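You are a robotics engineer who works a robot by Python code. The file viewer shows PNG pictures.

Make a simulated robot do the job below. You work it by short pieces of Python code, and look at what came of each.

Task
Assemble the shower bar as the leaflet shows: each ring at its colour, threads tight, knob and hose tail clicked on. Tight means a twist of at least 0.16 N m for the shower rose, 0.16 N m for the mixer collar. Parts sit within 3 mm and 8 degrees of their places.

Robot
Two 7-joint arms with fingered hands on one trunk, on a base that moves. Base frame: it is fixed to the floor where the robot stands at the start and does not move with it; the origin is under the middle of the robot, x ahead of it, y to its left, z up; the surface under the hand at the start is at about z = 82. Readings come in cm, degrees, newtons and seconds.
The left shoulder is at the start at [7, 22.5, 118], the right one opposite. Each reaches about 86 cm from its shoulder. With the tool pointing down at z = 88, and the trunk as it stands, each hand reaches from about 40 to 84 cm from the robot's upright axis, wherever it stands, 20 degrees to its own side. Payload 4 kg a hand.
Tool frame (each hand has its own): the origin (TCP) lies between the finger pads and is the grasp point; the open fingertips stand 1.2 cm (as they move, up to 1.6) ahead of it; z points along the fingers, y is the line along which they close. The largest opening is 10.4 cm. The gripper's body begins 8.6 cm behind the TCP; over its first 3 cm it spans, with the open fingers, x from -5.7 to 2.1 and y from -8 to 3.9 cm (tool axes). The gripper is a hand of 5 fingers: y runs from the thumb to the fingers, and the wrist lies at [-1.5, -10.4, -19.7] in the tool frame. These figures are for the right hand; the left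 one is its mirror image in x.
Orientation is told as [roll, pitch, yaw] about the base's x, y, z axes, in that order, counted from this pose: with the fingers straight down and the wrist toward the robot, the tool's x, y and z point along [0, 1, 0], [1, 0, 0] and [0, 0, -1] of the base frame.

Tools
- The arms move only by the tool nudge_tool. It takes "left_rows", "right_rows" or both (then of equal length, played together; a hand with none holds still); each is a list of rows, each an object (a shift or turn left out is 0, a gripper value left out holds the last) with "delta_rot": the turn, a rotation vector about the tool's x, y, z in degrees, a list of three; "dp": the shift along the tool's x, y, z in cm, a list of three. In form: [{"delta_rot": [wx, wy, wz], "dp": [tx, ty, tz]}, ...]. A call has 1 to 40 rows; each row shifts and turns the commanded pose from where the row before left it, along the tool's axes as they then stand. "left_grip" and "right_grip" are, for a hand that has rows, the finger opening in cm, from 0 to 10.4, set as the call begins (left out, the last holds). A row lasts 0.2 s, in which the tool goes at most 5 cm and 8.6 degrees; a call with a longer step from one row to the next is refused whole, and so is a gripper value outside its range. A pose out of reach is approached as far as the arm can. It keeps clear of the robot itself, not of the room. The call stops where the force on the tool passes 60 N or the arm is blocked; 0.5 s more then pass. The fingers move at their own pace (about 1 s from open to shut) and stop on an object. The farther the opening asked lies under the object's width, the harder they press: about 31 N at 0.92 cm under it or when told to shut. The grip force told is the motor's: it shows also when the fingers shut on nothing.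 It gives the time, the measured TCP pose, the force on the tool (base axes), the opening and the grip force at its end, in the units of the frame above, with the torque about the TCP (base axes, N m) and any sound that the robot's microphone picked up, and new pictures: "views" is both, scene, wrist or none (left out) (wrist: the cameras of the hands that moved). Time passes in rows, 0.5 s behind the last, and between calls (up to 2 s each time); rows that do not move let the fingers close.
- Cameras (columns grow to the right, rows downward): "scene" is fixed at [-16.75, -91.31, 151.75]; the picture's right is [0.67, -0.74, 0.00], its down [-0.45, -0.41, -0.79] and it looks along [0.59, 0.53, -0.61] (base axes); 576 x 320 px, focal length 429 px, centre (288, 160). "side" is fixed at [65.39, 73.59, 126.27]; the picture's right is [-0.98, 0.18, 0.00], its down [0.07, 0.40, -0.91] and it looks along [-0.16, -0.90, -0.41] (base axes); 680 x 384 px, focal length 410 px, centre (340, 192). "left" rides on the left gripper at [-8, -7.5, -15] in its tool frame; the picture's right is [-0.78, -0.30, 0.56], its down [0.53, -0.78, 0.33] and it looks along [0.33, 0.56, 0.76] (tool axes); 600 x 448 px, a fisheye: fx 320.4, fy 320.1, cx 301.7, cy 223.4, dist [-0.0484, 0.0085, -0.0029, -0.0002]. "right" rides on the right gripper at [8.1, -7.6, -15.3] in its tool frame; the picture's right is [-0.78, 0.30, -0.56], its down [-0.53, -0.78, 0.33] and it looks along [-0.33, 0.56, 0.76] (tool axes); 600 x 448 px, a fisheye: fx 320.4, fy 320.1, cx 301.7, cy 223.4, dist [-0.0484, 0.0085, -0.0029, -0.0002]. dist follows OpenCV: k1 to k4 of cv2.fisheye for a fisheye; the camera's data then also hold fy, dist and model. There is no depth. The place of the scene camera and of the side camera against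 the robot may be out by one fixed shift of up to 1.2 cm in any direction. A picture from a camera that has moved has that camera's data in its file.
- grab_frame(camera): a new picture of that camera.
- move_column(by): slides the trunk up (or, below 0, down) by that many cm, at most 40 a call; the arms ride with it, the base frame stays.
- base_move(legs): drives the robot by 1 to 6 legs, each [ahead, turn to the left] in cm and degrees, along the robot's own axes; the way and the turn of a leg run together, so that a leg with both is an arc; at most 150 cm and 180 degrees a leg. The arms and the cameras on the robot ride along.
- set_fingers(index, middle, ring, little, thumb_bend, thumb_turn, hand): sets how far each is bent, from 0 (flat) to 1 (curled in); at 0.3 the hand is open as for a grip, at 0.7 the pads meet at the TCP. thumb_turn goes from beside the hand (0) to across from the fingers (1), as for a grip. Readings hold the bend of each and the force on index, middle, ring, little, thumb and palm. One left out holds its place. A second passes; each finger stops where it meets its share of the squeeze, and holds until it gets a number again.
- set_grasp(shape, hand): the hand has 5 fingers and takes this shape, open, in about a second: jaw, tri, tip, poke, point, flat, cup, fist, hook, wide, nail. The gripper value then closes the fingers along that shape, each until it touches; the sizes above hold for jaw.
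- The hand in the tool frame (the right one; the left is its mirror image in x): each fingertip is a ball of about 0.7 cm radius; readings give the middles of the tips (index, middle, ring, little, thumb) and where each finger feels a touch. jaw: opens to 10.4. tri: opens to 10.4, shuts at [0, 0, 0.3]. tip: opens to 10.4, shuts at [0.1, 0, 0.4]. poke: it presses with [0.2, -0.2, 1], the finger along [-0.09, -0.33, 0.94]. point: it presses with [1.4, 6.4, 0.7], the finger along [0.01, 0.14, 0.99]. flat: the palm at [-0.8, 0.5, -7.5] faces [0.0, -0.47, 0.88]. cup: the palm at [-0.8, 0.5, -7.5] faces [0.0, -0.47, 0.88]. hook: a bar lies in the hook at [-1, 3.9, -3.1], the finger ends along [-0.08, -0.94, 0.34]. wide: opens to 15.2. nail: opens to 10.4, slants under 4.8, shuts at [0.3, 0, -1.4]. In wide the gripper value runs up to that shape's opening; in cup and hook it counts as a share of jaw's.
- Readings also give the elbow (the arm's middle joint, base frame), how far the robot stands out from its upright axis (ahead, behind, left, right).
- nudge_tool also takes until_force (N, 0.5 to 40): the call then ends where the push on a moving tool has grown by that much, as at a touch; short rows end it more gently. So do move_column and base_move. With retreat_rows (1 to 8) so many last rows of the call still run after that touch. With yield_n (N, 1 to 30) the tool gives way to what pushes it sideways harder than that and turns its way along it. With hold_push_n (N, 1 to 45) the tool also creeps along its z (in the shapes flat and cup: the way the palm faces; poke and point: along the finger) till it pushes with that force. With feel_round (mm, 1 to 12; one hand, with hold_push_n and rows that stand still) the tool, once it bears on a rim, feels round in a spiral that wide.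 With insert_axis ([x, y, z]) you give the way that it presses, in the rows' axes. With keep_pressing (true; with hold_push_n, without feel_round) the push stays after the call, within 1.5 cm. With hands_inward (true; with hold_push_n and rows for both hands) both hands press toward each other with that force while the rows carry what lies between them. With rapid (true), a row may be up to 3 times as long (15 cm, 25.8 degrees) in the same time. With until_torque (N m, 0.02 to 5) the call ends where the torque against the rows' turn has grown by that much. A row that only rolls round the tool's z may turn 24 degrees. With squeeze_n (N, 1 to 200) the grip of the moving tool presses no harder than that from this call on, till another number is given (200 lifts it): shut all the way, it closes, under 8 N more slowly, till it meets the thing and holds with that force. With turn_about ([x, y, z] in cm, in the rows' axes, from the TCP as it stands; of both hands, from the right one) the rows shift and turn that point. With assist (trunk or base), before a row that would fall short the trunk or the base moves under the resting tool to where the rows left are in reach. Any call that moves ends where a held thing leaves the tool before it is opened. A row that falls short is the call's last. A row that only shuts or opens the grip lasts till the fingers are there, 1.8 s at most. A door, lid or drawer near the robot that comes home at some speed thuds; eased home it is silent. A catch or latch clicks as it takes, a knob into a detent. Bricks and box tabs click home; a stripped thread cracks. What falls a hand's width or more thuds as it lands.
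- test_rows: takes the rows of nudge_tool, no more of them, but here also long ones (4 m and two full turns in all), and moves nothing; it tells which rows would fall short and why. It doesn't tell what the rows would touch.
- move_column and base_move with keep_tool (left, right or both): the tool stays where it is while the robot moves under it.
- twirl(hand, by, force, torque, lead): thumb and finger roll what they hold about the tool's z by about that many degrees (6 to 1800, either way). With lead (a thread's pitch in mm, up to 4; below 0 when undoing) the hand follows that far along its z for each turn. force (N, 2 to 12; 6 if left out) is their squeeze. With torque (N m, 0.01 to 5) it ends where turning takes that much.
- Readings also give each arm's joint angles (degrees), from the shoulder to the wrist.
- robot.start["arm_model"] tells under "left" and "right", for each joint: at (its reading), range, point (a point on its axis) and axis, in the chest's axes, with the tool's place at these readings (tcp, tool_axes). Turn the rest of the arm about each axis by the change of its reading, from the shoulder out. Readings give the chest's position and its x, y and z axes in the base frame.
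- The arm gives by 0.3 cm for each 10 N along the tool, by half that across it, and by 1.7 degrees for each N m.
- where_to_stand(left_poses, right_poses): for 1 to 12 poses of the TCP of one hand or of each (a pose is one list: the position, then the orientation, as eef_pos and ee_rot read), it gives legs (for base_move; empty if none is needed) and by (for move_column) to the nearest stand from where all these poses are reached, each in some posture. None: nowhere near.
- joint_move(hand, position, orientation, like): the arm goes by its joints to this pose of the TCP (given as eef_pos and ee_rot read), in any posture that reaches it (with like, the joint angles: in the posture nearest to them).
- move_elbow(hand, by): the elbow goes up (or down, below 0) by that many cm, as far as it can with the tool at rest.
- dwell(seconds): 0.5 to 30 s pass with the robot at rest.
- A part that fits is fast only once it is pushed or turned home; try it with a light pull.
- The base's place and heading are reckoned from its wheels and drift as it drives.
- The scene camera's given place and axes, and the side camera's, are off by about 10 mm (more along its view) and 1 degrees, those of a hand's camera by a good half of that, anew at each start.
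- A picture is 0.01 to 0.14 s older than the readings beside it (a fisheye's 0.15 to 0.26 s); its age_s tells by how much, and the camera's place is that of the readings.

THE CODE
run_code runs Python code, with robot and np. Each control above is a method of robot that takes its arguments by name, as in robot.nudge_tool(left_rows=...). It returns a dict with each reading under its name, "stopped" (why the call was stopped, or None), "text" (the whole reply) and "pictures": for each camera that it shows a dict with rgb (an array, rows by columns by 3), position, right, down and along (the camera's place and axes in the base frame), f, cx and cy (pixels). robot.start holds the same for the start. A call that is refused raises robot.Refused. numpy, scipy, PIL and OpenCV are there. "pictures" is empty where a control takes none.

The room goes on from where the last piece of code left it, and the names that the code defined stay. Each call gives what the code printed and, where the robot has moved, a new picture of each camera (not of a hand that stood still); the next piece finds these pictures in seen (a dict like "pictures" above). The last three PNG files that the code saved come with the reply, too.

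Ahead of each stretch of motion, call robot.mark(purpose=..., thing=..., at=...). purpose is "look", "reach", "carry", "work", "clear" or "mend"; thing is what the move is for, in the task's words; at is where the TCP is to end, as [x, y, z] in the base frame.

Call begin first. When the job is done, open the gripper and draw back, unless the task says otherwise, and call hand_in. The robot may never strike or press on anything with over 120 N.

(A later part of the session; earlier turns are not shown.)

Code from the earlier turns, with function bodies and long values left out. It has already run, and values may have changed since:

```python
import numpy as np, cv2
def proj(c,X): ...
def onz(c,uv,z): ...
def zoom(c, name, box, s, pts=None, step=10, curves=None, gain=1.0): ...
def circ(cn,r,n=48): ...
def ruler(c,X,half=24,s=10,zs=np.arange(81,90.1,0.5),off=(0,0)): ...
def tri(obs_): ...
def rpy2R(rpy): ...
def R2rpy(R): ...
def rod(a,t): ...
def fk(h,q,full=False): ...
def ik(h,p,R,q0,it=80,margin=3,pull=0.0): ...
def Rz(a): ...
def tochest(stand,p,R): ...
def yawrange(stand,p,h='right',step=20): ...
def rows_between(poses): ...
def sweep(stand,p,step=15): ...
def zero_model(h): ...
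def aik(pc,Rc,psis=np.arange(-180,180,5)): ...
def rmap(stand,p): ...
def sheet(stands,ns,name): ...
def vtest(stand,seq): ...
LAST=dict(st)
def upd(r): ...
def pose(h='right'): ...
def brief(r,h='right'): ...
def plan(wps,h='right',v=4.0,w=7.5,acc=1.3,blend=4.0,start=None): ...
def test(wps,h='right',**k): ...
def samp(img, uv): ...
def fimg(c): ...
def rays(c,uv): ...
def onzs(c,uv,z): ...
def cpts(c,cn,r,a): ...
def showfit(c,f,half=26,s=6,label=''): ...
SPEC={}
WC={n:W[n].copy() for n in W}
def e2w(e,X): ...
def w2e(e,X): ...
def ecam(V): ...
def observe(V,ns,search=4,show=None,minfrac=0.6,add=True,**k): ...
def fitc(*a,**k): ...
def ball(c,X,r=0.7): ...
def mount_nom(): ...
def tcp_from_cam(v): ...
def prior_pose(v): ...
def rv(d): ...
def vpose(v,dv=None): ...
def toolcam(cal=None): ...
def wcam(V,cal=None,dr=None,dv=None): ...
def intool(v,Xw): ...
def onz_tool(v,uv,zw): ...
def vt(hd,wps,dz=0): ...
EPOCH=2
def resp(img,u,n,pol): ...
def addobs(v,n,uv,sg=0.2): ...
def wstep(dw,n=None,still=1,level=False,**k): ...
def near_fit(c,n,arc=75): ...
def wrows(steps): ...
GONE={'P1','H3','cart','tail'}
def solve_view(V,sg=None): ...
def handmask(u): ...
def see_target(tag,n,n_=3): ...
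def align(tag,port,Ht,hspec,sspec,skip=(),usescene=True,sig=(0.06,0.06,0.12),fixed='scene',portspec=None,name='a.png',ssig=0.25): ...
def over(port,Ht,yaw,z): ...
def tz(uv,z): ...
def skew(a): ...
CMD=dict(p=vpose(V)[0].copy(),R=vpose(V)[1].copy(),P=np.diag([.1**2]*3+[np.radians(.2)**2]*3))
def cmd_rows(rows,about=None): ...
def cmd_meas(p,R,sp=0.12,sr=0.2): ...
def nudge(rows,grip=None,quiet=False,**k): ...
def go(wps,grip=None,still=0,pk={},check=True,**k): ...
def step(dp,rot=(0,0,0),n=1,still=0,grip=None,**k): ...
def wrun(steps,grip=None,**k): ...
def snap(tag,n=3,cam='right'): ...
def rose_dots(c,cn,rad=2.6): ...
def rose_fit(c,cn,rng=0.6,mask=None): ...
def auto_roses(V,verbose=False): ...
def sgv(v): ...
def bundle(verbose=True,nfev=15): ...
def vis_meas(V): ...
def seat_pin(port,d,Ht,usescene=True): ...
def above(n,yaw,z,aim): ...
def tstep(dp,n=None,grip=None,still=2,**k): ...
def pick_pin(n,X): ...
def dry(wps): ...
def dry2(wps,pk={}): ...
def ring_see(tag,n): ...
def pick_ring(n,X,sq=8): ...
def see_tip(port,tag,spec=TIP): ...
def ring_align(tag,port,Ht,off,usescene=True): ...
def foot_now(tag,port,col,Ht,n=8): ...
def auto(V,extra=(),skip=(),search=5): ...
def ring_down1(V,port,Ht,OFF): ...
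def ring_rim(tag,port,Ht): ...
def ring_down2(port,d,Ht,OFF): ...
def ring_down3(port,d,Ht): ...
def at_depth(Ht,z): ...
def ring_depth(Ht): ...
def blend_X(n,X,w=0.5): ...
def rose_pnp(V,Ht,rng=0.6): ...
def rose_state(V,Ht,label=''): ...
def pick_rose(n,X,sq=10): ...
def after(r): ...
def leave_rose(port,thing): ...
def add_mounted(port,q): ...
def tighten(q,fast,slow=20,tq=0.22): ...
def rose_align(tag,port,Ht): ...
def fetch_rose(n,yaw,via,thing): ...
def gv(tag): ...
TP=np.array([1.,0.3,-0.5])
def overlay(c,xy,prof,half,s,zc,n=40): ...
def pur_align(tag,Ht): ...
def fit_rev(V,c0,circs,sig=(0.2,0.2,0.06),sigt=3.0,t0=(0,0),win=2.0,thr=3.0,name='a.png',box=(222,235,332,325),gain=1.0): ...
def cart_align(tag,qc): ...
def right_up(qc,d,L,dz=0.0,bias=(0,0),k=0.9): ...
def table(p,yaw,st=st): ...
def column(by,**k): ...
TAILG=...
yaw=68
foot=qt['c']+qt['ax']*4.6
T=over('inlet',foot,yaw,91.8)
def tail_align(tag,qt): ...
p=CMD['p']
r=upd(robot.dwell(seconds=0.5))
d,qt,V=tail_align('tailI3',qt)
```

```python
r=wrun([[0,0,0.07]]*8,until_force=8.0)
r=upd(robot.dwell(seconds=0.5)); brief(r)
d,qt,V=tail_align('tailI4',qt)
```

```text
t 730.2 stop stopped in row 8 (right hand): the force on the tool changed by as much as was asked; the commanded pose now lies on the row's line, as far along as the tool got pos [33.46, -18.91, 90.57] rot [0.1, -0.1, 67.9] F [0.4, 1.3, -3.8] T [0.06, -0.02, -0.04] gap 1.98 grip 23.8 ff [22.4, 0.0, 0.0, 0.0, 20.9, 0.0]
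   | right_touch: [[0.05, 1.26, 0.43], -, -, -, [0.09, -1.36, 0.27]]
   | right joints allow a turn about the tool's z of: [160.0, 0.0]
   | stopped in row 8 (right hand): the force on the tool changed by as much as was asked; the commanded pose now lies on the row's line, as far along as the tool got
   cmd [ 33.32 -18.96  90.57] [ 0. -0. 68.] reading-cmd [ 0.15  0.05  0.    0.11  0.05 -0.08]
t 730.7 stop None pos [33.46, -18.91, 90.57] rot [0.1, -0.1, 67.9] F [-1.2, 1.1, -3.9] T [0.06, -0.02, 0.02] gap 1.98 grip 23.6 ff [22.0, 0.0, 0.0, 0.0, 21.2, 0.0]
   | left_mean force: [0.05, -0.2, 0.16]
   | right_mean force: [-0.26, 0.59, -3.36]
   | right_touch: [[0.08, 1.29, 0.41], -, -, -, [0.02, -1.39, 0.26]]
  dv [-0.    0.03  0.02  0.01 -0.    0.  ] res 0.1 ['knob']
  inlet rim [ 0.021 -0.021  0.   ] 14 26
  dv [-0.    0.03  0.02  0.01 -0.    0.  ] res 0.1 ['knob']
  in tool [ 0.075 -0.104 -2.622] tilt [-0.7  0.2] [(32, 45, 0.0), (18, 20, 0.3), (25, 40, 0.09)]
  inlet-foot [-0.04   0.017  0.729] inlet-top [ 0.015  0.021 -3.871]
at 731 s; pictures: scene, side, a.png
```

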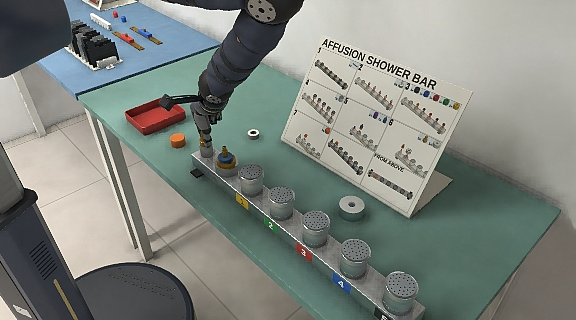

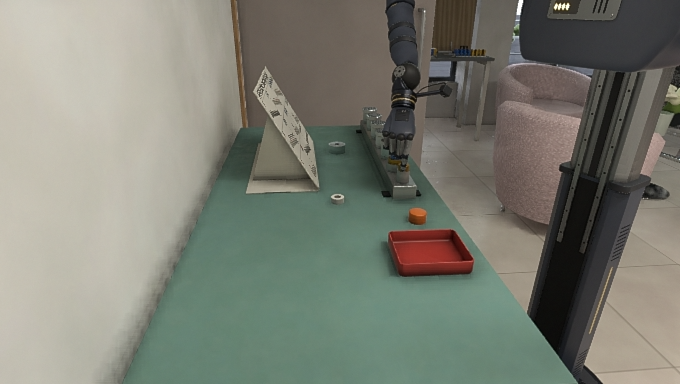

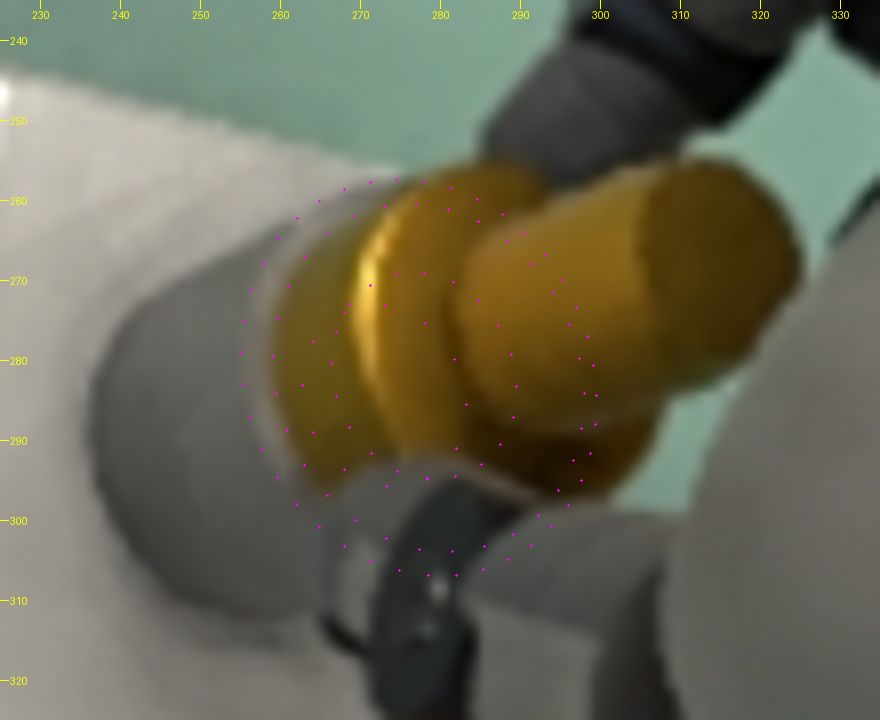

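```python
p=CMD['p']; Cc=w2e(EPOCH,WC['collar']); M=w2e(EPOCH,WC['mixer'])
def dry3(segs):
    poses=[(CMD['p'],CMD['R'])]
    for wps in segs: poses+=plan(wps,'right',start=poses[-1],blend=3,v=9,w=18,acc=4)[1:]
    rows=rows_between(poses)
    if len(rows)>40: return 'long'
    t=robot.test_rows(right_rows=rows)['text'].split('\nright fingertips')[0]
    return len(rows),'ok' if t.startswith('every') else t[28:130]
for y1 in (10,-15):
  for y2 in (15,30,45,60):
    print(y1,y2,[dry3([[(np.r_[p[:2],96],68),([43,-32,96],45),([Cc[0],Cc[1],93],y1),([Cc[0],Cc[1],84.5],y1)],[([Cc[0],Cc[1],93],y1),([40,-38,96.5],y2),([M[0],M[1],96.5],y2),([M[0],M[1],90.6],y2)],[([M[0],M[1],90.6],y2-dy)]]) for dy in (35,)])
```

```text
10 15 [(21, 'ok')]
10 30 [(21, 'ok')]
10 45 [(21, 'ok')]
10 60 [(21, 'ok')]
-15 15 [(21, 'ok')]
-15 30 [(21, ' row 16 (row 16: joint 3 at its end (1 is at the shoulder); short by 1.6 cm and 0.0 degrees; another p')]
-15 45 [(22, ' row 18 (row 18: joint 3 at its end (1 is at the shoulder); short by 1.9 cm and 0.0 degrees; another p')]
-15 60 [(23, ' row 21 (row 21: joint 3 at its end (1 is at the shoulder); short by 0.0 cm and 11.0 degrees; another ')]
at 731 s; pictures: scene, side
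```

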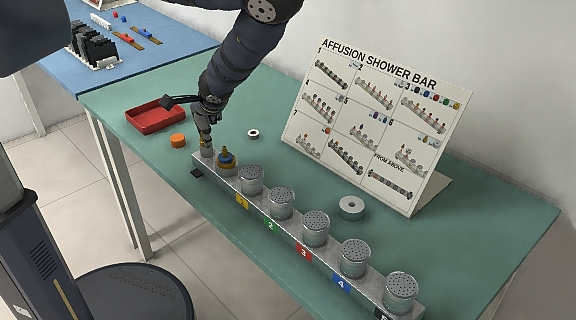

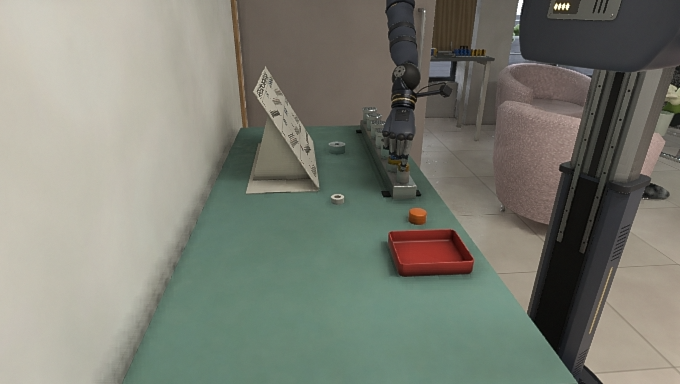

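```python
robot.mark(purpose='clear',thing='hose tail on the inlet',at=[float(p[0]),float(p[1]),95])
r=wrun([[0,0,0],[0,0,0],[0,0,0.6],[0,0,1.3],[0,0,1.5],[0,0,1.2]],grip=4.2)
WC['MT']=WC['inlet']+[0,0,3.84]; SPEC.pop('inlet',None)
COLAIM=np.array([0.05,-0.08,-0.25]); yaw=12; T=above('collar',yaw,87.8,COLAIM); p=CMD['p']
wps=[([43,-30,96],45),([T[0],T[1],92.5],yaw),(T,yaw)]; pk=dict(blend=4,v=4.2,w=8)
rows=rows_between(plan(wps,'right',start=(CMD['p'],CMD['R']),**pk))+[dict(dp=[0,0,1.1])]*3
t=robot.test_rows(right_rows=rows)['text']; print(t[:200]); assert t.startswith('every')
robot.mark(purpose='reach',thing='mixer collar',at=[float(T[0]),float(T[1]),84.6])
r=go(wps,grip=7.0,pk=pk,still=2); print(r['right_joint angles'],r['right_elbow'])
V,X,f=see_target('hovcol','collar',5); vis_meas(V); c=wcam(V)
u=f['uv']; zoom(c,'a.png',(int(u[0]-65),int(u[1]-55),int(u[0]+55),int(u[1]+60)),8,curves=[proj(c,circ(WC['collar']+[0,0,z],r_,36)) for r_,z in [(0.78,0),(2.85,0),(2.85,-2.7)]])
```

```text
t 733.2 stop None pos [33.51, -19.03, 95.45] rot [0.0, 0.0, 67.9] F [0.6, 0.2, 0.2] T [0.04, 0.01, -0.03] gap 4.18 grip 0.0 ff [0.0, 0.1, 0.0, 0.0, 0.0, 0.0]
   | right joints allow a turn about the tool's z of: [30.0, -120.0]
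   cmd [ 33.33 -18.96  95.26] [ 0. -0. 68.] reading-cmd [ 0.19 -0.07  0.27 -0.02 -0.01 -0.07]
every row is in reach
right fingertips at the last pose, as now bent (base frame): [[46.9, -55.4, 84.2], [43.9, -56.9, 89.4], [44.0, -58.5, 90.1], [44.0, -59.6, 90.8], [41.3, -56.5, 84.3]]
t 738.1 stop None pos [44.04, -55.89, 87.71] rot [-0.2, 0.0, 12.1] F [0.0, -0.3, 0.3] T [-0.01, -0.02, -0.01] gap 7.25 grip 0.0 ff [0.0, 0.0, 0.0, 0.0, 0.0, 0.0]
   | left_mean force: [0.19, -0.31, -0.23]
   | right_mean force: [0.06, -0.15, -0.17]
   | right joints allow a turn about the tool's z of: [20.0, -90.0]
   cmd [ 44.17 -55.94  87.78] [-0.  0. 12.] reading-cmd [-0.15  0.06 -0.09 -0.2  -0.04  0.1 ]
[27.7, 94.8, -107.2, 75.1, 63.4, 29.7, 37.8] [25.25, -49.93, 135.39]
  dv [ 0.07  0.05  0.01  0.   -0.   -0.  ] res 0.2 ['collar']
   collar in tool [-0.042 -0.122  2.978] r [0.831 2.795]
at 738 s; pictures: scene, right, side, a.png
```

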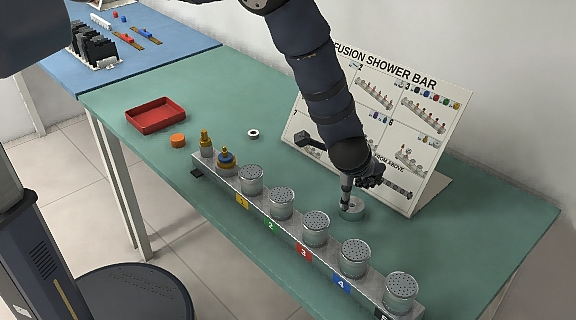

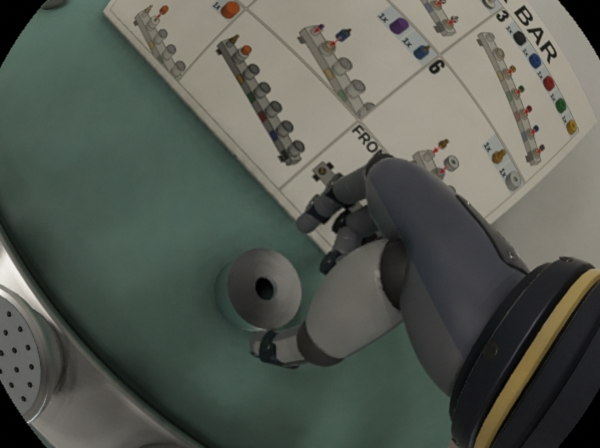

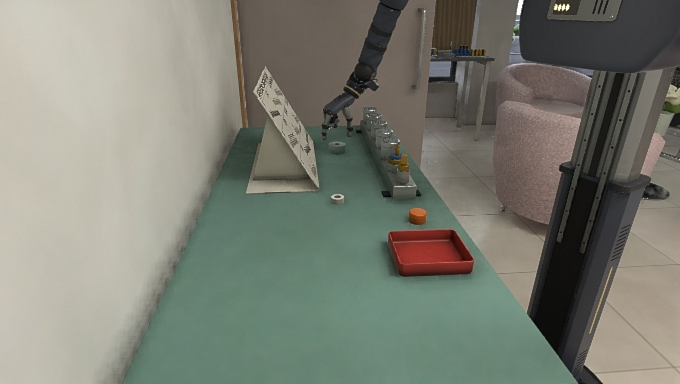

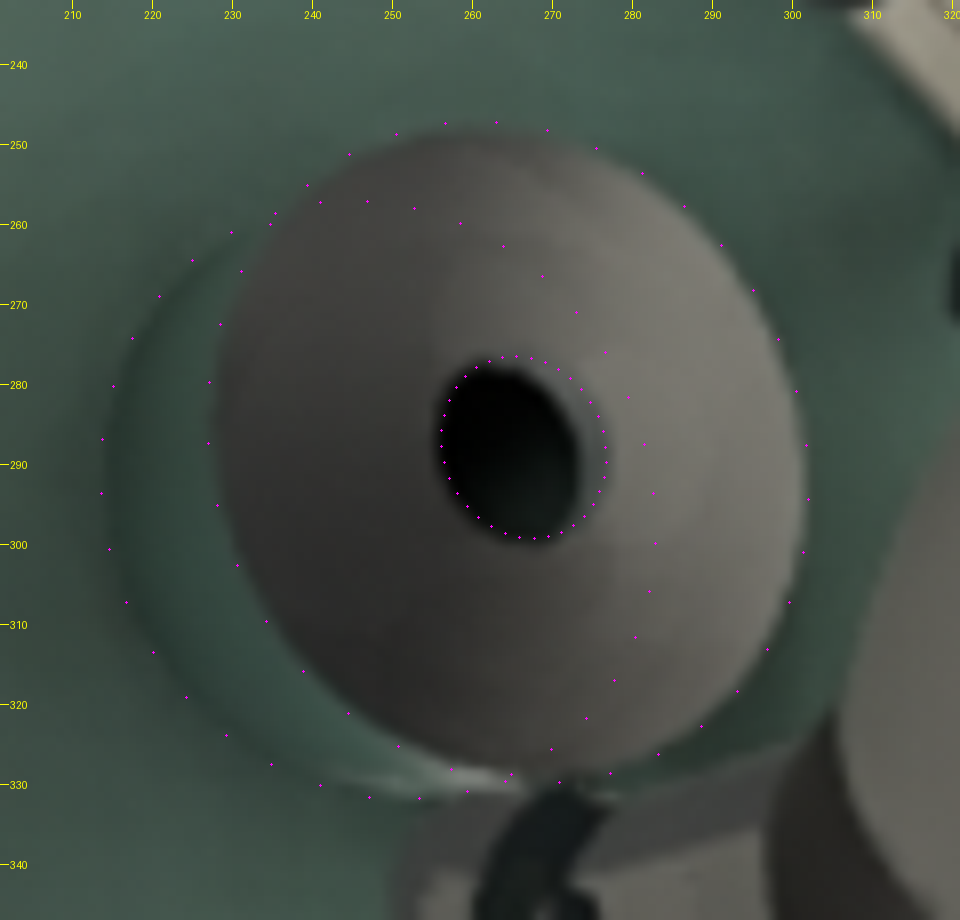

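```python
COL=[(2.80,0,0,[(-180,180)]),(0.85,0,-1,[(-85,85)])]
qk=fit_rev(V,X,COL,sig=(0.3,0.3,0.004),sigt=0.3,name=None)
r=tstep(0.7*qk['c']+0.3*blend_X('collar',qk['c'],0)-COLAIM); print(r['right_joint angles'])
V=snap('atcol',5); V['dv']=np.zeros(6); o=auto(V,skip=['collar'])
if o: solve_view(V)
X0=intool(V,WC['collar']); print(X0)
COLG=[(2.80,0,0,[(-180,-150),(-110,95),(150,180)]),(0.85,0,-1,[(-85,85)])]
qk=fit_rev(V,X0,COL,sig=(0.3,0.3,0.004),sigt=0.3,box=(222,215,342,335))
```

```text
in tool [-0.047 -0.116  2.978] tilt [ 0.1 -0.2] [(86, 90, 0.0), (43, 43, 0.2)]
t 739.4 stop None pos [44.15, -56.0, 84.53] rot [-0.2, 0.0, 12.1] F [1.0, -0.5, -0.4] T [0.0, 0.05, 0.0] gap 7.25 grip 0.1 ff [0.0, 0.0, 0.0, 0.0, 0.1, 0.0]
   | left_mean force: [-0.04, 0.01, -0.12]
   | right_mean force: [-0.24, -0.03, -0.37]
   | right joints allow a turn about the tool's z of: [40.0, -60.0]
   cmd [ 44.17 -56.01  84.56] [-0.  0. 12.] reading-cmd [-0.02  0.01 -0.03 -0.19 -0.04  0.1 ]
[25.8, 88.9, -109.2, 69.1, 68.0, 32.6, 36.0]
[ 0.14501269 -0.0298686  -0.26396352]
  in tool [ 0.036  0.019 -0.264] tilt [-0.  -0.4] [(59, 90, 0.0), (39, 43, 0.2)]
at 739 s; pictures: scene, right, side, a.png
```

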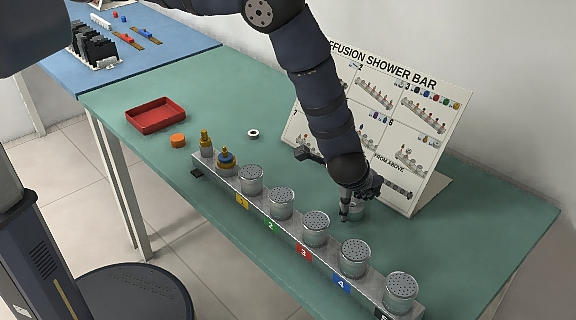

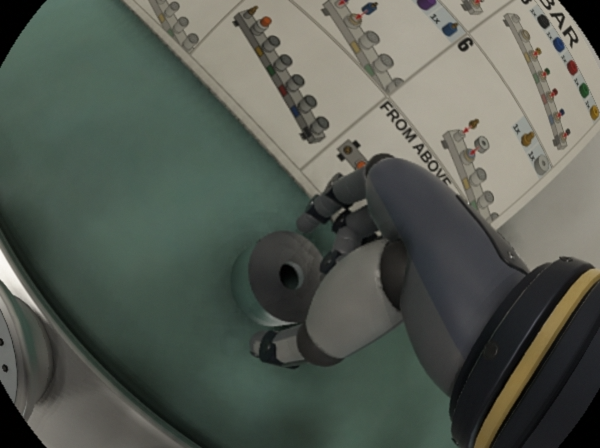

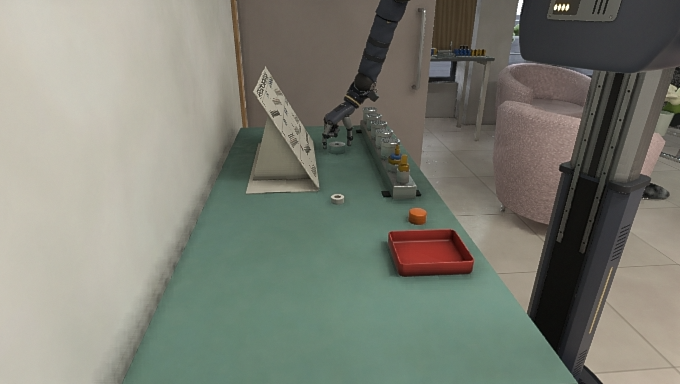

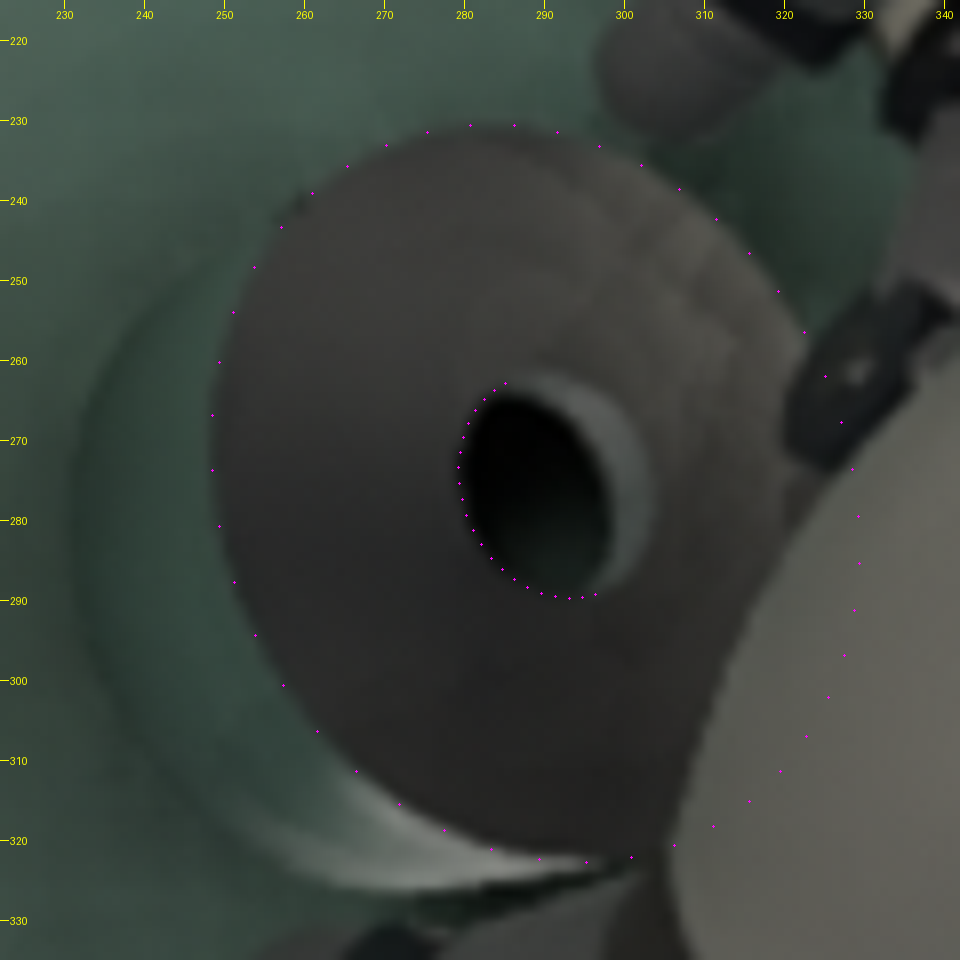

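```python
V0=V
COLG=[(2.80,0,0,[(-100,70)]),(0.86,0,-1,[(-85,85)]),(2.80,2.68,0,[(-55,40)])]
qk0=fit_rev(V0,qk['c'],COLG,sig=(0.3,0.3,0.004),sigt=3,thr=1.5,name=None)
r=step([0,0,0],grip=0,squeeze_n=11); print(r['right_fingertips']); GONE.add('collar')
V=snap('gripcol',5); V['dv']=np.zeros(6)
qk=fit_rev(V,qk['c'],COLG,sig=(0.3,0.3,0.004),sigt=3,thr=1.5,box=(222,215,342,335),gain=1.6)
p=CMD['p']
for yaw in (30,45,60):
    T=over('mixer',qk['c'],yaw,95.9)
    wps=[(p+[0,0,8],None),([41,-37,96.5],yaw*0.7),([T[0],T[1],97],yaw),(T,yaw)]
    rows=rows_between(plan(wps,'right',start=(CMD['p'],CMD['R']),blend=3,v=3.8))+[dict(dp=[0,0,1.35])]*4
    print(yaw,len(rows),[robot.test_rows(right_rows=rows+[dict(delta_rot=[0,0,a/4])]*4)['text'][:70] for a in (-30,40,70,105)])
```

```text
in tool [ 0.042  0.026 -0.264] tilt [ 0.3 -0.3] [(35, 43, -0.11), (38, 43, 0.2), (18, 24, -0.16)]
t 740.9 stop None pos [44.18, -55.99, 84.54] rot [-0.2, 0.0, 12.1] F [0.0, -0.8, 0.0] T [0.01, 0.03, -0.01] gap 5.0 grip 10.4 ff [7.9, 0.0, 0.0, 0.0, 7.7, 0.1]
   | left_mean force: [0.01, -0.3, -0.07]
   | right_mean force: [0.2, 0.16, 0.19]
   | right_touch: [[0.0, 2.56, 0.42], -, -, -, [0.0, -2.78, 0.32]]
   | right joints allow a turn about the tool's z of: [40.0, -60.0]
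[[0.03, 3.01, 0.38], [-0.84, -0.41, -5.01], [-2.5, -0.69, -5.86], [-3.58, -0.86, -6.43], [0.04, -3.37, 0.3]]
  in tool [ 0.08  -0.011 -0.264] tilt [1.5 2.5] [(33, 43, 0.01), (38, 43, 0.09), (16, 24, -0.16)]
30 18 ['every row is in reach\nright fingertips at the last pose, as now bent (', 'every row is in reach\nright fingertips at the last pose, as now bent (', 'every row is in reach\nright fingertips at the last pose, as now bent (', 'every row is in reach\nright fingertips at the last pose, as now bent (']
45 18 ['every row is in reach\nright fingertips at the last pose, as now bent (', 'every row is in reach\nright fingertips at the last pose, as now bent (', 'every row is in reach\nright fingertips at the last pose, as now bent (', 'every row is in reach\nright fingertips at the last pose, as now bent (']
60 18 ['every row is in reach\nright fingertips at the last pose, as now bent (', 'every row is in reach\nright fingertips at the last pose, as now bent (', 'every row is in reach\nright fingertips at the last pose, as now bent (', 'every row is in reach\nright fingertips at the last pose, as now bent (']
at 741 s; pictures: scene, right, side, a.png
```

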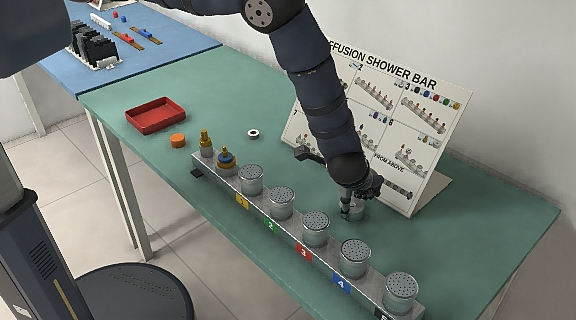

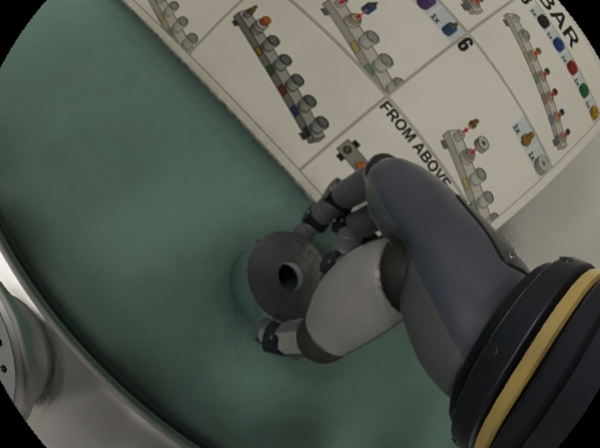

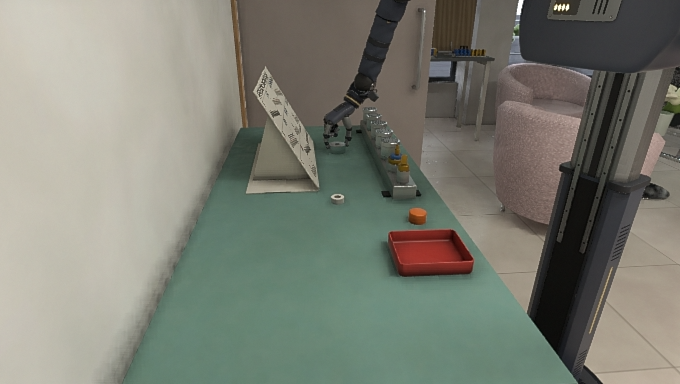

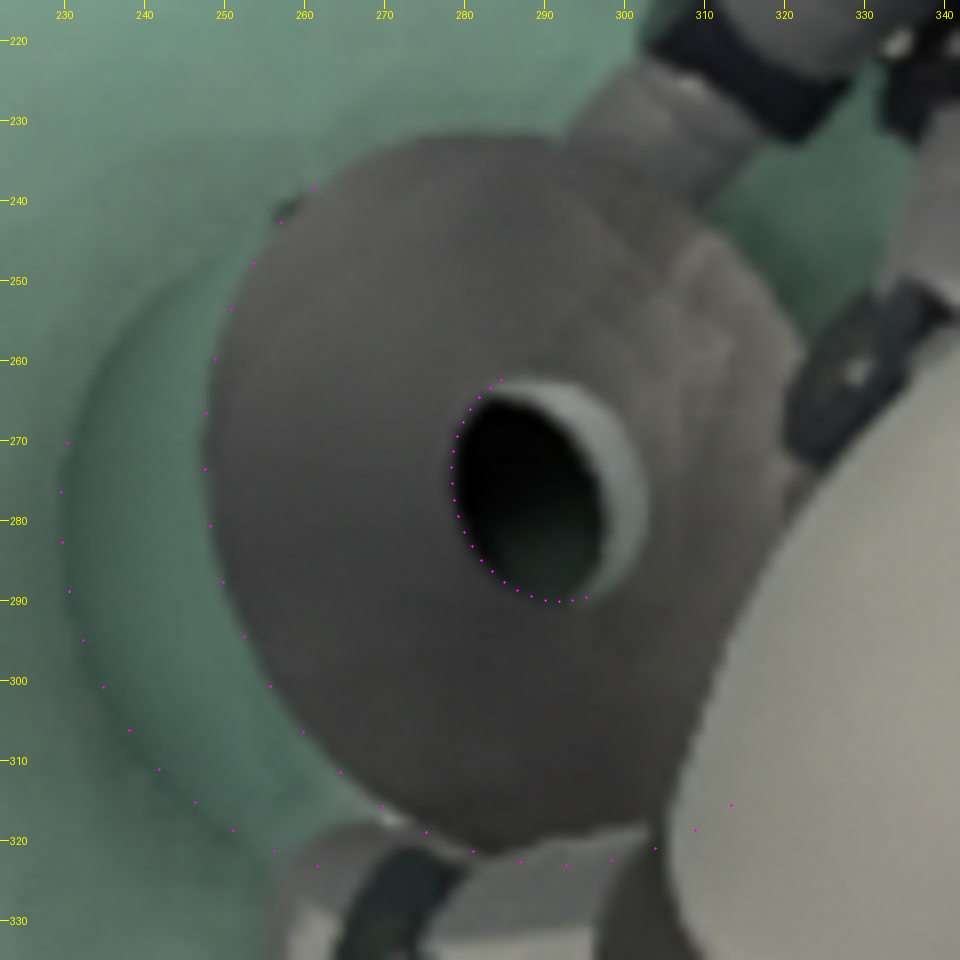

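```python
COLG=[(2.80,0,0,[(-45,120),(150,165)]),(0.86,0,-1,[(-85,85)]),(2.80,2.68,0,[(-30,55)])]
qk0=fit_rev(V0,qk['c'],COLG,sig=(0.3,0.3,0.004),sigt=3,thr=1.5,name=None)
qk=fit_rev(V,qk['c'],COLG,sig=(0.3,0.3,0.004),sigt=3,thr=1.5,name=None)
SPEC['MT']=[(0.68,0,TP)]
yaw=45; T=over('mixer',qk['c'],yaw,93.9)
robot.mark(purpose='carry',thing='mixer collar onto the mixer',at=[float(T[0]),float(T[1]),91.3])
r=go([(p+[0,0,8],None),([41,-37,97],yaw*0.7),([T[0],T[1],98],yaw),(T,yaw)],pk=dict(blend=3,v=3.6),still=2); print(r['right_joint angles'])
def col_align(tag,qk,sz=0.03):
    V=snap(tag,5); o=auto(V); solve_view(V); vis_meas(V); c=wcam(V); p_,R_=vpose(V); M=WC['mixer']
    qn=fit_rev(V,qk['c'],COLG,sig=(0.2,0.2,sz),sigt=2,t0=qk['t'],thr=1.5,name=None)
    W=lambda L:e2w(EPOCH,p_+R_@(qn['c']+qn['ax']*L)); d=M-W(2.68)
    print('  mixer-foot',d.round(3),'mixer-top',(M-W(0)).round(3))
    zoom(c,'a.png',(195,215,335,345),7,curves=[proj(c,circ(W(0),2.8,36)),proj(c,circ(W(2.68),2.8,36)),proj(c,circ(M,2.23,24)),proj(c,circ(M-[0,0,1.25],2.8,48))],gain=1.5)
    return d,qn,V
d,qk,V=col_align('colM',qk)
```

```text
in tool [ 0.04   0.018 -0.264] tilt [ 0.4 -0.5] [(44, 46, -0.1), (38, 43, 0.3), (17, 22, -0.11)]
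  in tool [ 0.073 -0.058 -0.265] tilt [ 0.7 -0.7] [(45, 46, -0.11), (38, 43, 0.25), (20, 22, -0.19)]
t 744.5 stop None pos [32.5, -27.53, 93.82] rot [0.0, 0.0, 44.8] F [1.1, -0.2, -1.2] T [-0.02, -0.02, -0.01] gap 4.74 grip 10.8 ff [9.8, 0.0, 0.1, 0.1, 9.8, 0.0]
   | left_mean force: [0.28, 0.39, 0.45]
   | right_mean force: [0.09, 0.09, -1.42]
   | right_touch: [[0.04, 2.54, 0.38], -, -, -, [0.01, -2.77, 0.29]]
   | right joints allow a turn about the tool's z of: [0.0, -10.0]
   cmd [ 32.59 -27.48  93.89] [-0. -0. 45.] reading-cmd [-0.09 -0.05 -0.08 -0.   -0.   -0.2 ]
[84.9, 120.5, -142.9, 131.2, 38.2, -11.8, 9.9]
  dv [ 0.06  0.01 -0.12 -0.02 -0.03  0.07] res 1.4 ['knob', 'MT', 'M1']
  in tool [ 0.097 -0.134 -0.259] tilt [-0.3 -0.6] [(41, 46, 0.01), (7, 43, -0.29), (21, 22, -0.0)]
  mixer-foot [ 0.146  0.085 -1.803] mixer-top [ 0.128  0.051 -4.483]
at 745 s; pictures: scene, right, side, a.png
```

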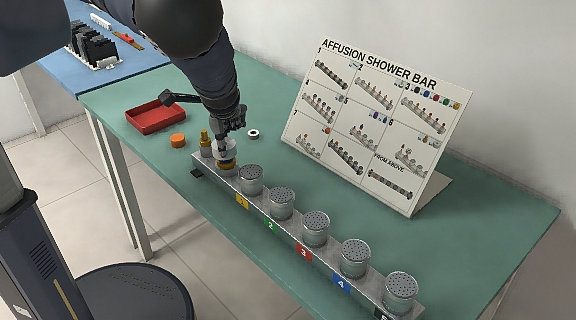

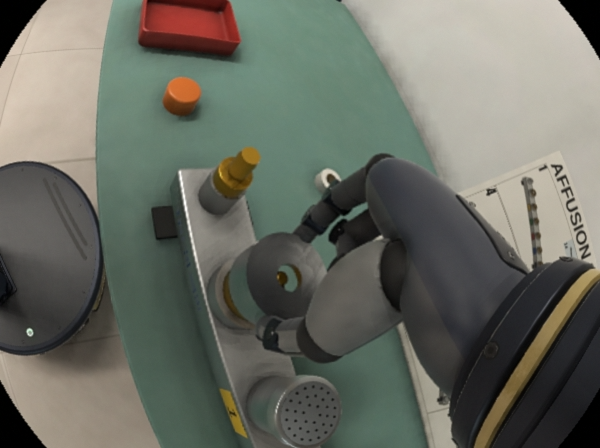

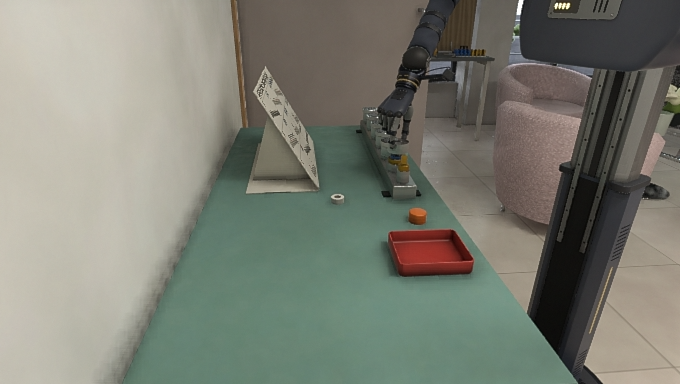

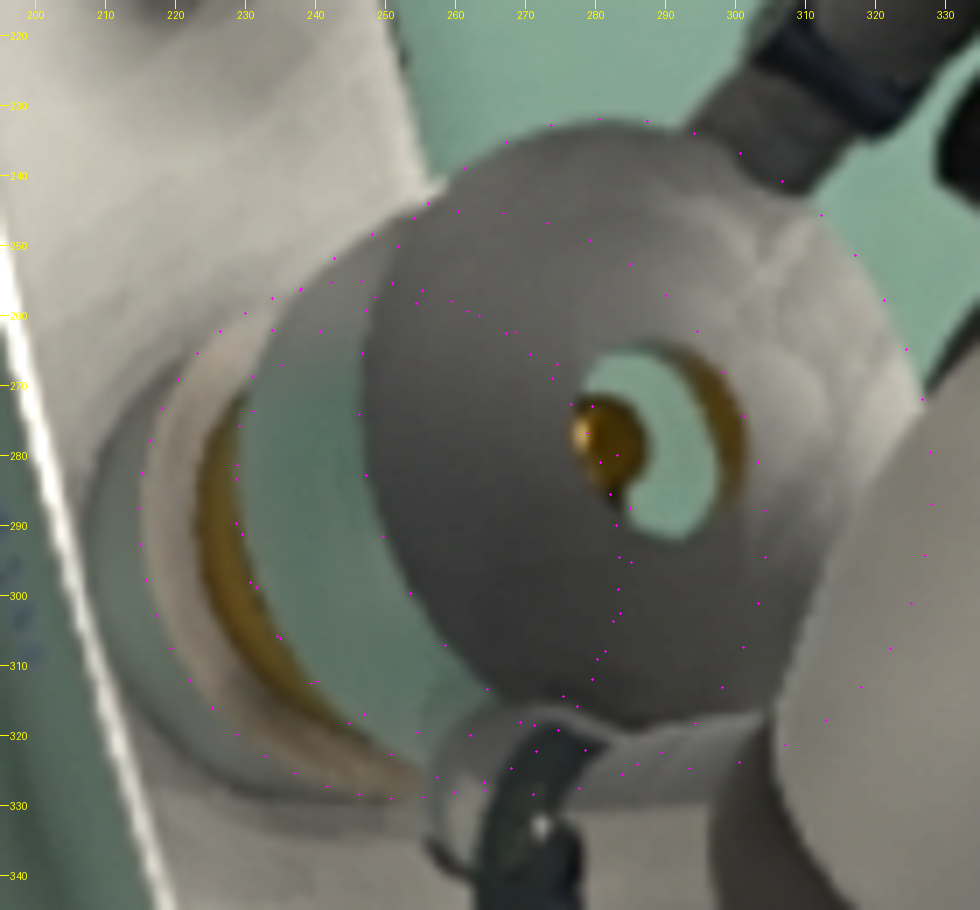

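```python
c=wcam(V); print('pin',onz(c,np.array([281.3,278.3]),92.93)-WC['mixer'])
qk['c']=np.array([0.05,-0.09,-0.17])
r=wrun([[0.08,0.08,-0.3],[0,0,-0.4],[0,0,-0.4],[0,0,-0.25],[0,0,0],[0,0,0]]); print(r['right_joint angles'])
COLG=[(2.80,0,0,[(-45,120),(150,175)]),(0.86,0,0,[(-85,85)]),(2.80,2.68,0,[(-30,55)])]
d,qk,V=col_align('colM2',qk,0.01)
```

```text
pin [-0.03677124  0.09820768  3.39369529]
t 745.8 stop None pos [32.65, -27.46, 92.59] rot [0.0, 0.0, 44.8] F [-0.2, -0.2, -1.0] T [-0.02, 0.01, 0.0] gap 4.74 grip 11.1 ff [9.8, 0.0, 0.0, 0.0, 9.7, 0.1]
   | left_mean force: [-0.12, 0.25, -0.08]
   | right_mean force: [0.25, -0.31, -1.29]
   | right_touch: [[0.07, 2.64, 0.39], -, -, -, [0.01, -2.85, 0.31]]
   | right joints allow a turn about the tool's z of: [0.0, -10.0]
   cmd [ 32.66 -27.4   92.52] [-0.  0. 45.] reading-cmd [-0.01 -0.06  0.07  0.01  0.   -0.19]
[89.3, 120.0, -147.5, 129.3, 36.5, -11.9, 10.4]
  dv [-0.01  0.02 -0.1   0.   -0.02  0.02] res 0.9 ['knob', 'MT', 'M1']
  in tool [ 0.069 -0.084 -0.175] tilt [-0.1 -0.2] [(45, 49, -0.1), (43, 43, 0.3), (21, 22, -0.19)]
  mixer-foot [-0.004 -0.013 -0.444] mixer-top [-0.011 -0.025 -3.124]
at 746 s; pictures: scene, right, side, a.png
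```

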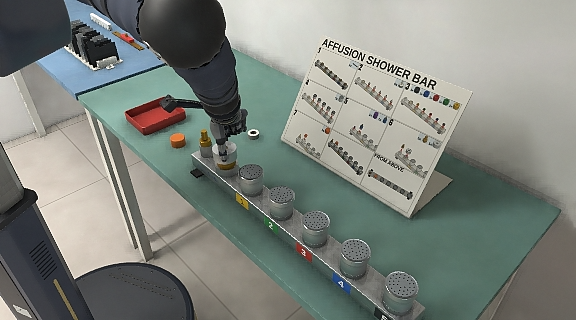

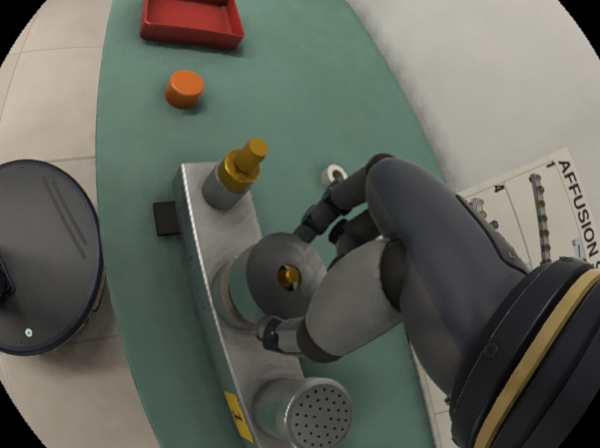

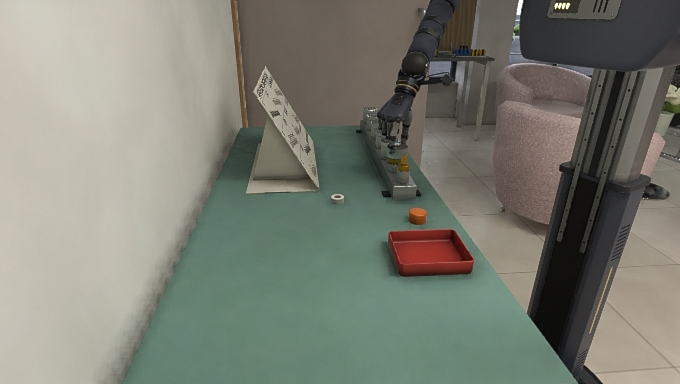

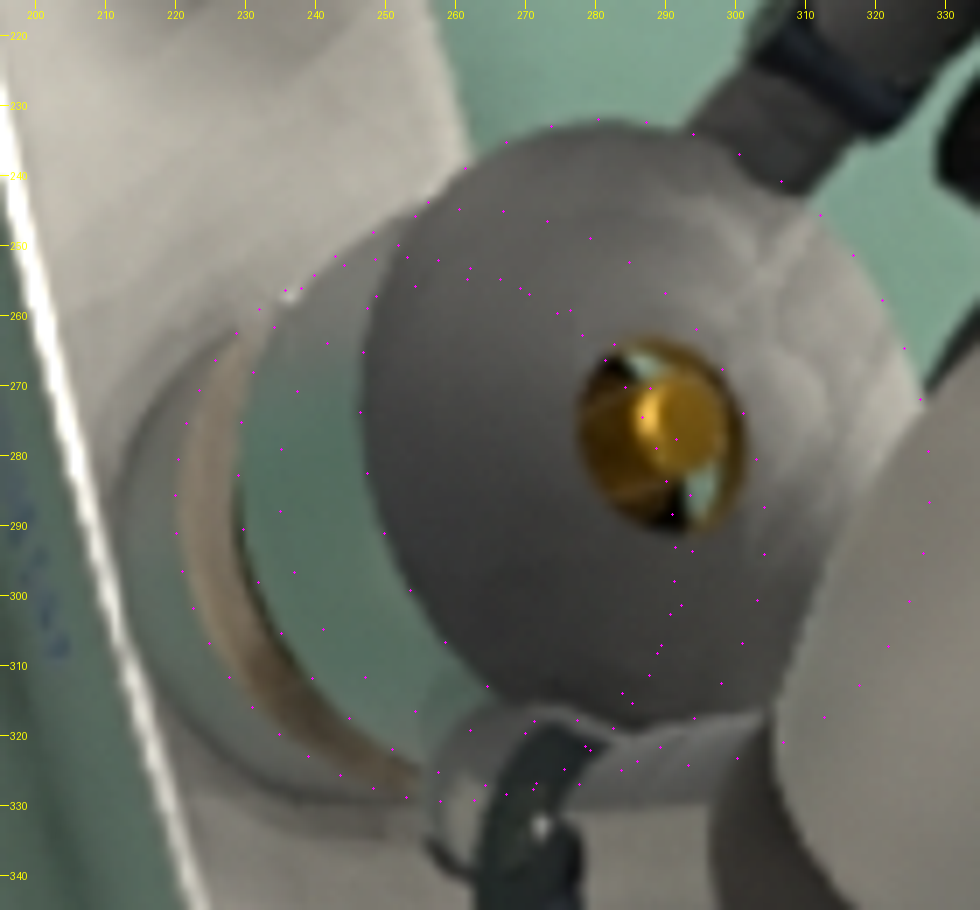

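```python
for rows in ([dict(dp=[0,0,0.1])]*11,[dict(dp=[0,0,0.1])]*19,[dict(dp=[0,0,0.1])]*19+[dict(delta_rot=[0,0,5])]*7,[dict(delta_rot=[0,0,5])]*4+[dict(dp=[0,0,0.1])]*19):
    print(robot.test_rows(right_rows=rows)['text'].split('\nright fingertips')[0])
st=(0,0,20.7,LAST['chest position'][2]); print(LAST['right_elbow'])
def table(p,yaw,st,sel=lambda q:True):
    Q,M,El=aik(*tochest(st,p,rpy2R([0,0,yaw])))
    for i,ps in enumerate(np.arange(-180,180,5)):
        e=Rz(st[2])@El[i]+[0,0,st[3]]
        for b in range(4):
            if M[b,i]>-8 and sel(Q[b,i]): print(ps,b,Q[b,i].round(0),round(M[b,i]),e.round(1))
p=CMD['p']; sel=lambda q:q[1]>85 and q[5]<0 and q[0]>-20
table(p,45,st,sel); print(); table(np.r_[p[:2],90.7],45,st,sel); print(); table(np.r_[p[:2],90.7],15,st,sel)
```

```text
every row is in reach
every row is in reach
every row is in reach
every row is in reach
[10.49, -51.1, 134.02]
-165 2 [ -2. 102. -78. 129. -65. -27. 128.] 15 [ 26.5 -48.9 140.4]
-160 2 [ 20. 102. -96. 129. -62. -23. 123.] 15 [ 24.3 -49.8 139.9]
-155 2 [  39.  103. -113.  129.  -58.  -19.  117.] 15 [ 22.1 -50.5 139.3]
-150 2 [  55.  105. -126.  129.  -51.  -15.  108.] 15 [ 19.8 -51.  138.5]
-145 2 [  67.  108. -135.  129.  -39.  -12.   94.] 12 [ 17.6 -51.4 137.7]
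-140 2 [  75.  111. -141.  129.  -20.  -10.   72.] 6 [ 15.4 -51.6 136.7]
-135 2 [  82.  115. -144.  129.    7.   -9.   43.] 3 [ 13.2 -51.6 135.6]
-130 2 [  88.  118. -147.  129.   30.  -11.   17.] 0 [ 11.1 -51.4 134.4]
-125 2 [  92.  122. -149.  129.   46.  -13.   -0.] -2 [  9.  -51.1 133.1]
-120 2 [  96.  126. -149.  129.   55.  -17.  -12.] -2 [  7.1 -50.6 131.7]
-115 2 [ 100.  130. -150.  129.   60.  -21.  -19.] -3 [  5.3 -49.9 130.2]
-110 2 [ 103.  133. -150.  129.   63.  -25.  -25.] -3 [  3.5 -49.  128.7]
-105 2 [ 106.  137. -150.  129.   65.  -29.  -29.] -3 [  2.  -48.  127.2]
-100 2 [ 109.  141. -149.  129.   67.  -33.  -33.] -2 [  0.5 -46.9 125.6]
-95 2 [ 112.  145. -149.  129.   67.  -38.  -36.] -2 [ -0.7 -45.6 123.9]
-90 2 [ 115.  148. -148.  129.   67.  -42.  -39.] -1 [ -1.9 -44.2 122.3]
-85 2 [ 118.  152. -147.  129.   67.  -46.  -41.] -5 [ -2.8 -42.6 120.7]

-165 2 [ -4.  99. -76. 126. -64. -28. 127.] 18 [ 26.8 -49.1 138.5]
-160 2 [  24.   99. -102.  126.  -62.  -23.  123.] 18 [ 24.6 -49.9 138.1]
-155 2 [  49.  100. -123.  126.  -58.  -19.  116.] 18 [ 22.3 -50.6 137.5]
-150 2 [  65.  103. -137.  126.  -52.  -16.  108.] 10 [ 20.1 -51.1 136.7]
-145 2 [  76.  107. -144.  126.  -41.  -12.   95.] 3 [ 17.9 -51.5 135.9]
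-140 2 [  83.  110. -149.  126.  -24.  -10.   75.] -2 [ 15.7 -51.6 135. ]
-135 2 [  89.  114. -152.  126.    2.   -9.   47.] -5 [ 13.5 -51.6 133.9]
-130 2 [  93.  118. -153.  126.   26.  -10.   20.] -6 [ 11.4 -51.4 132.8]
-125 2 [  97.  122. -154.  126.   43.  -13.    1.] -7 [  9.4 -51.  131.6]
-120 2 [ 101.  126. -155.  126.   53.  -16.  -12.] -8 [  7.4 -50.5 130.3]
-115 2 [ 104.  130. -154.  126.   59.  -20.  -20.] -7 [  5.6 -49.7 128.9]
-110 2 [ 106.  133. -154.  126.   62.  -24.  -26.] -7 [  3.9 -48.9 127.5]
-105 2 [ 109.  137. -153.  126.   65.  -28.  -31.] -6 [  2.3 -47.8 126. ]
-100 2 [ 112.  141. -153.  126.   66.  -32.  -34.] -6 [  0.8 -46.6 124.5]
-95 2 [ 114.  145. -152.  126.   67.  -36.  -38.] -5 [ -0.5 -45.3 123. ]
-90 2 [ 117.  149. -151.  126.   67.  -41.  -41.] -4 [ -1.6 -43.8 121.4]
-85 2 [ 119.  153. -149.  126.   67.  -45.  -43.] -6 [ -2.6 -42.3 119.9]

-165 2 [ 14.  94. -96. 133. -39. -50. 124.] 11 [ 25.9 -49.6 135.6]
-160 2 [  61.   96. -140.  133.  -38.  -47.  119.] 7 [ 23.6 -50.3 135.2]
at 746 s; pictures: scene, side
```

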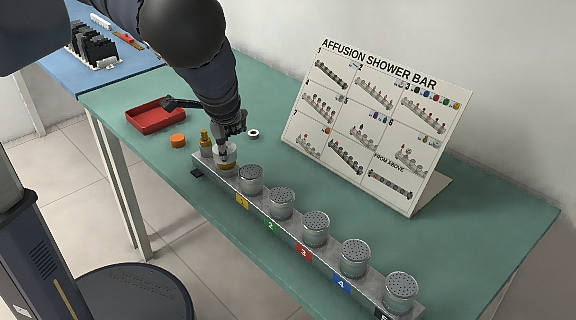

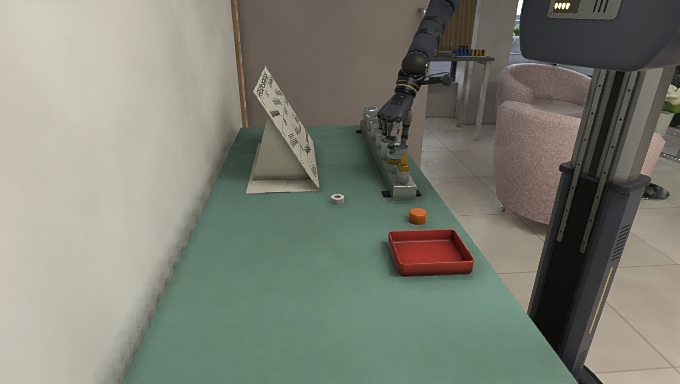

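```python
r=column(-0.9,until_force=3)
r=upd(robot.dwell(seconds=0.5)); brief(r); print(r['right_joint angles'])
d,qk,V=col_align('colM3',qk,0.01)
```

```text
t 747.1 stop None pos [32.54, -27.35, 91.69] rot [0.0, 0.0, 44.7] F [0.8, -0.3, -0.5] T [-0.03, 0.03, 0.02] gap 4.74 grip 11.2 ff [9.7, 0.0, 0.0, 0.1, 9.8, 0.0]
   | right_touch: [[0.06, 2.64, 0.38], -, -, -, [-0.03, -2.79, 0.31]]
  chest [-0.02, 0.09, 134.38] -1.03
  reading-cmd [-0.12  0.06  0.07  0.01 -0.   -0.28]
t 747.6 stop None pos [32.54, -27.35, 91.69] rot [0.0, 0.0, 44.7] F [0.6, -0.9, -1.6] T [0.04, 0.01, 0.03] gap 4.74 grip 11.4 ff [9.8, 0.0, 0.0, 0.1, 9.7, 0.1]
   | left_mean force: [0.25, -0.29, 0.28]
   | right_mean force: [0.09, 0.7, -1.62]
   | right_touch: [[-0.02, 2.65, 0.42], -, -, -, [0.0, -2.78, 0.2]]
[88.4, 119.6, -146.9, 129.4, 34.4, -11.5, 12.9]
  dv [ 0.   -0.02 -0.09 -0.01 -0.02  0.08] res 1.2 ['knob', 'MT', 'M1']
  in tool [ 0.073 -0.091 -0.18 ] tilt [-0.7 -0.7] [(45, 49, -0.1), (34, 43, 0.11), (22, 22, -0.2)]
  mixer-foot [-0.001  0.008  0.433] mixer-top [-0.004 -0.041 -2.246]
at 748 s; pictures: scene, right, left, side, a.png
```

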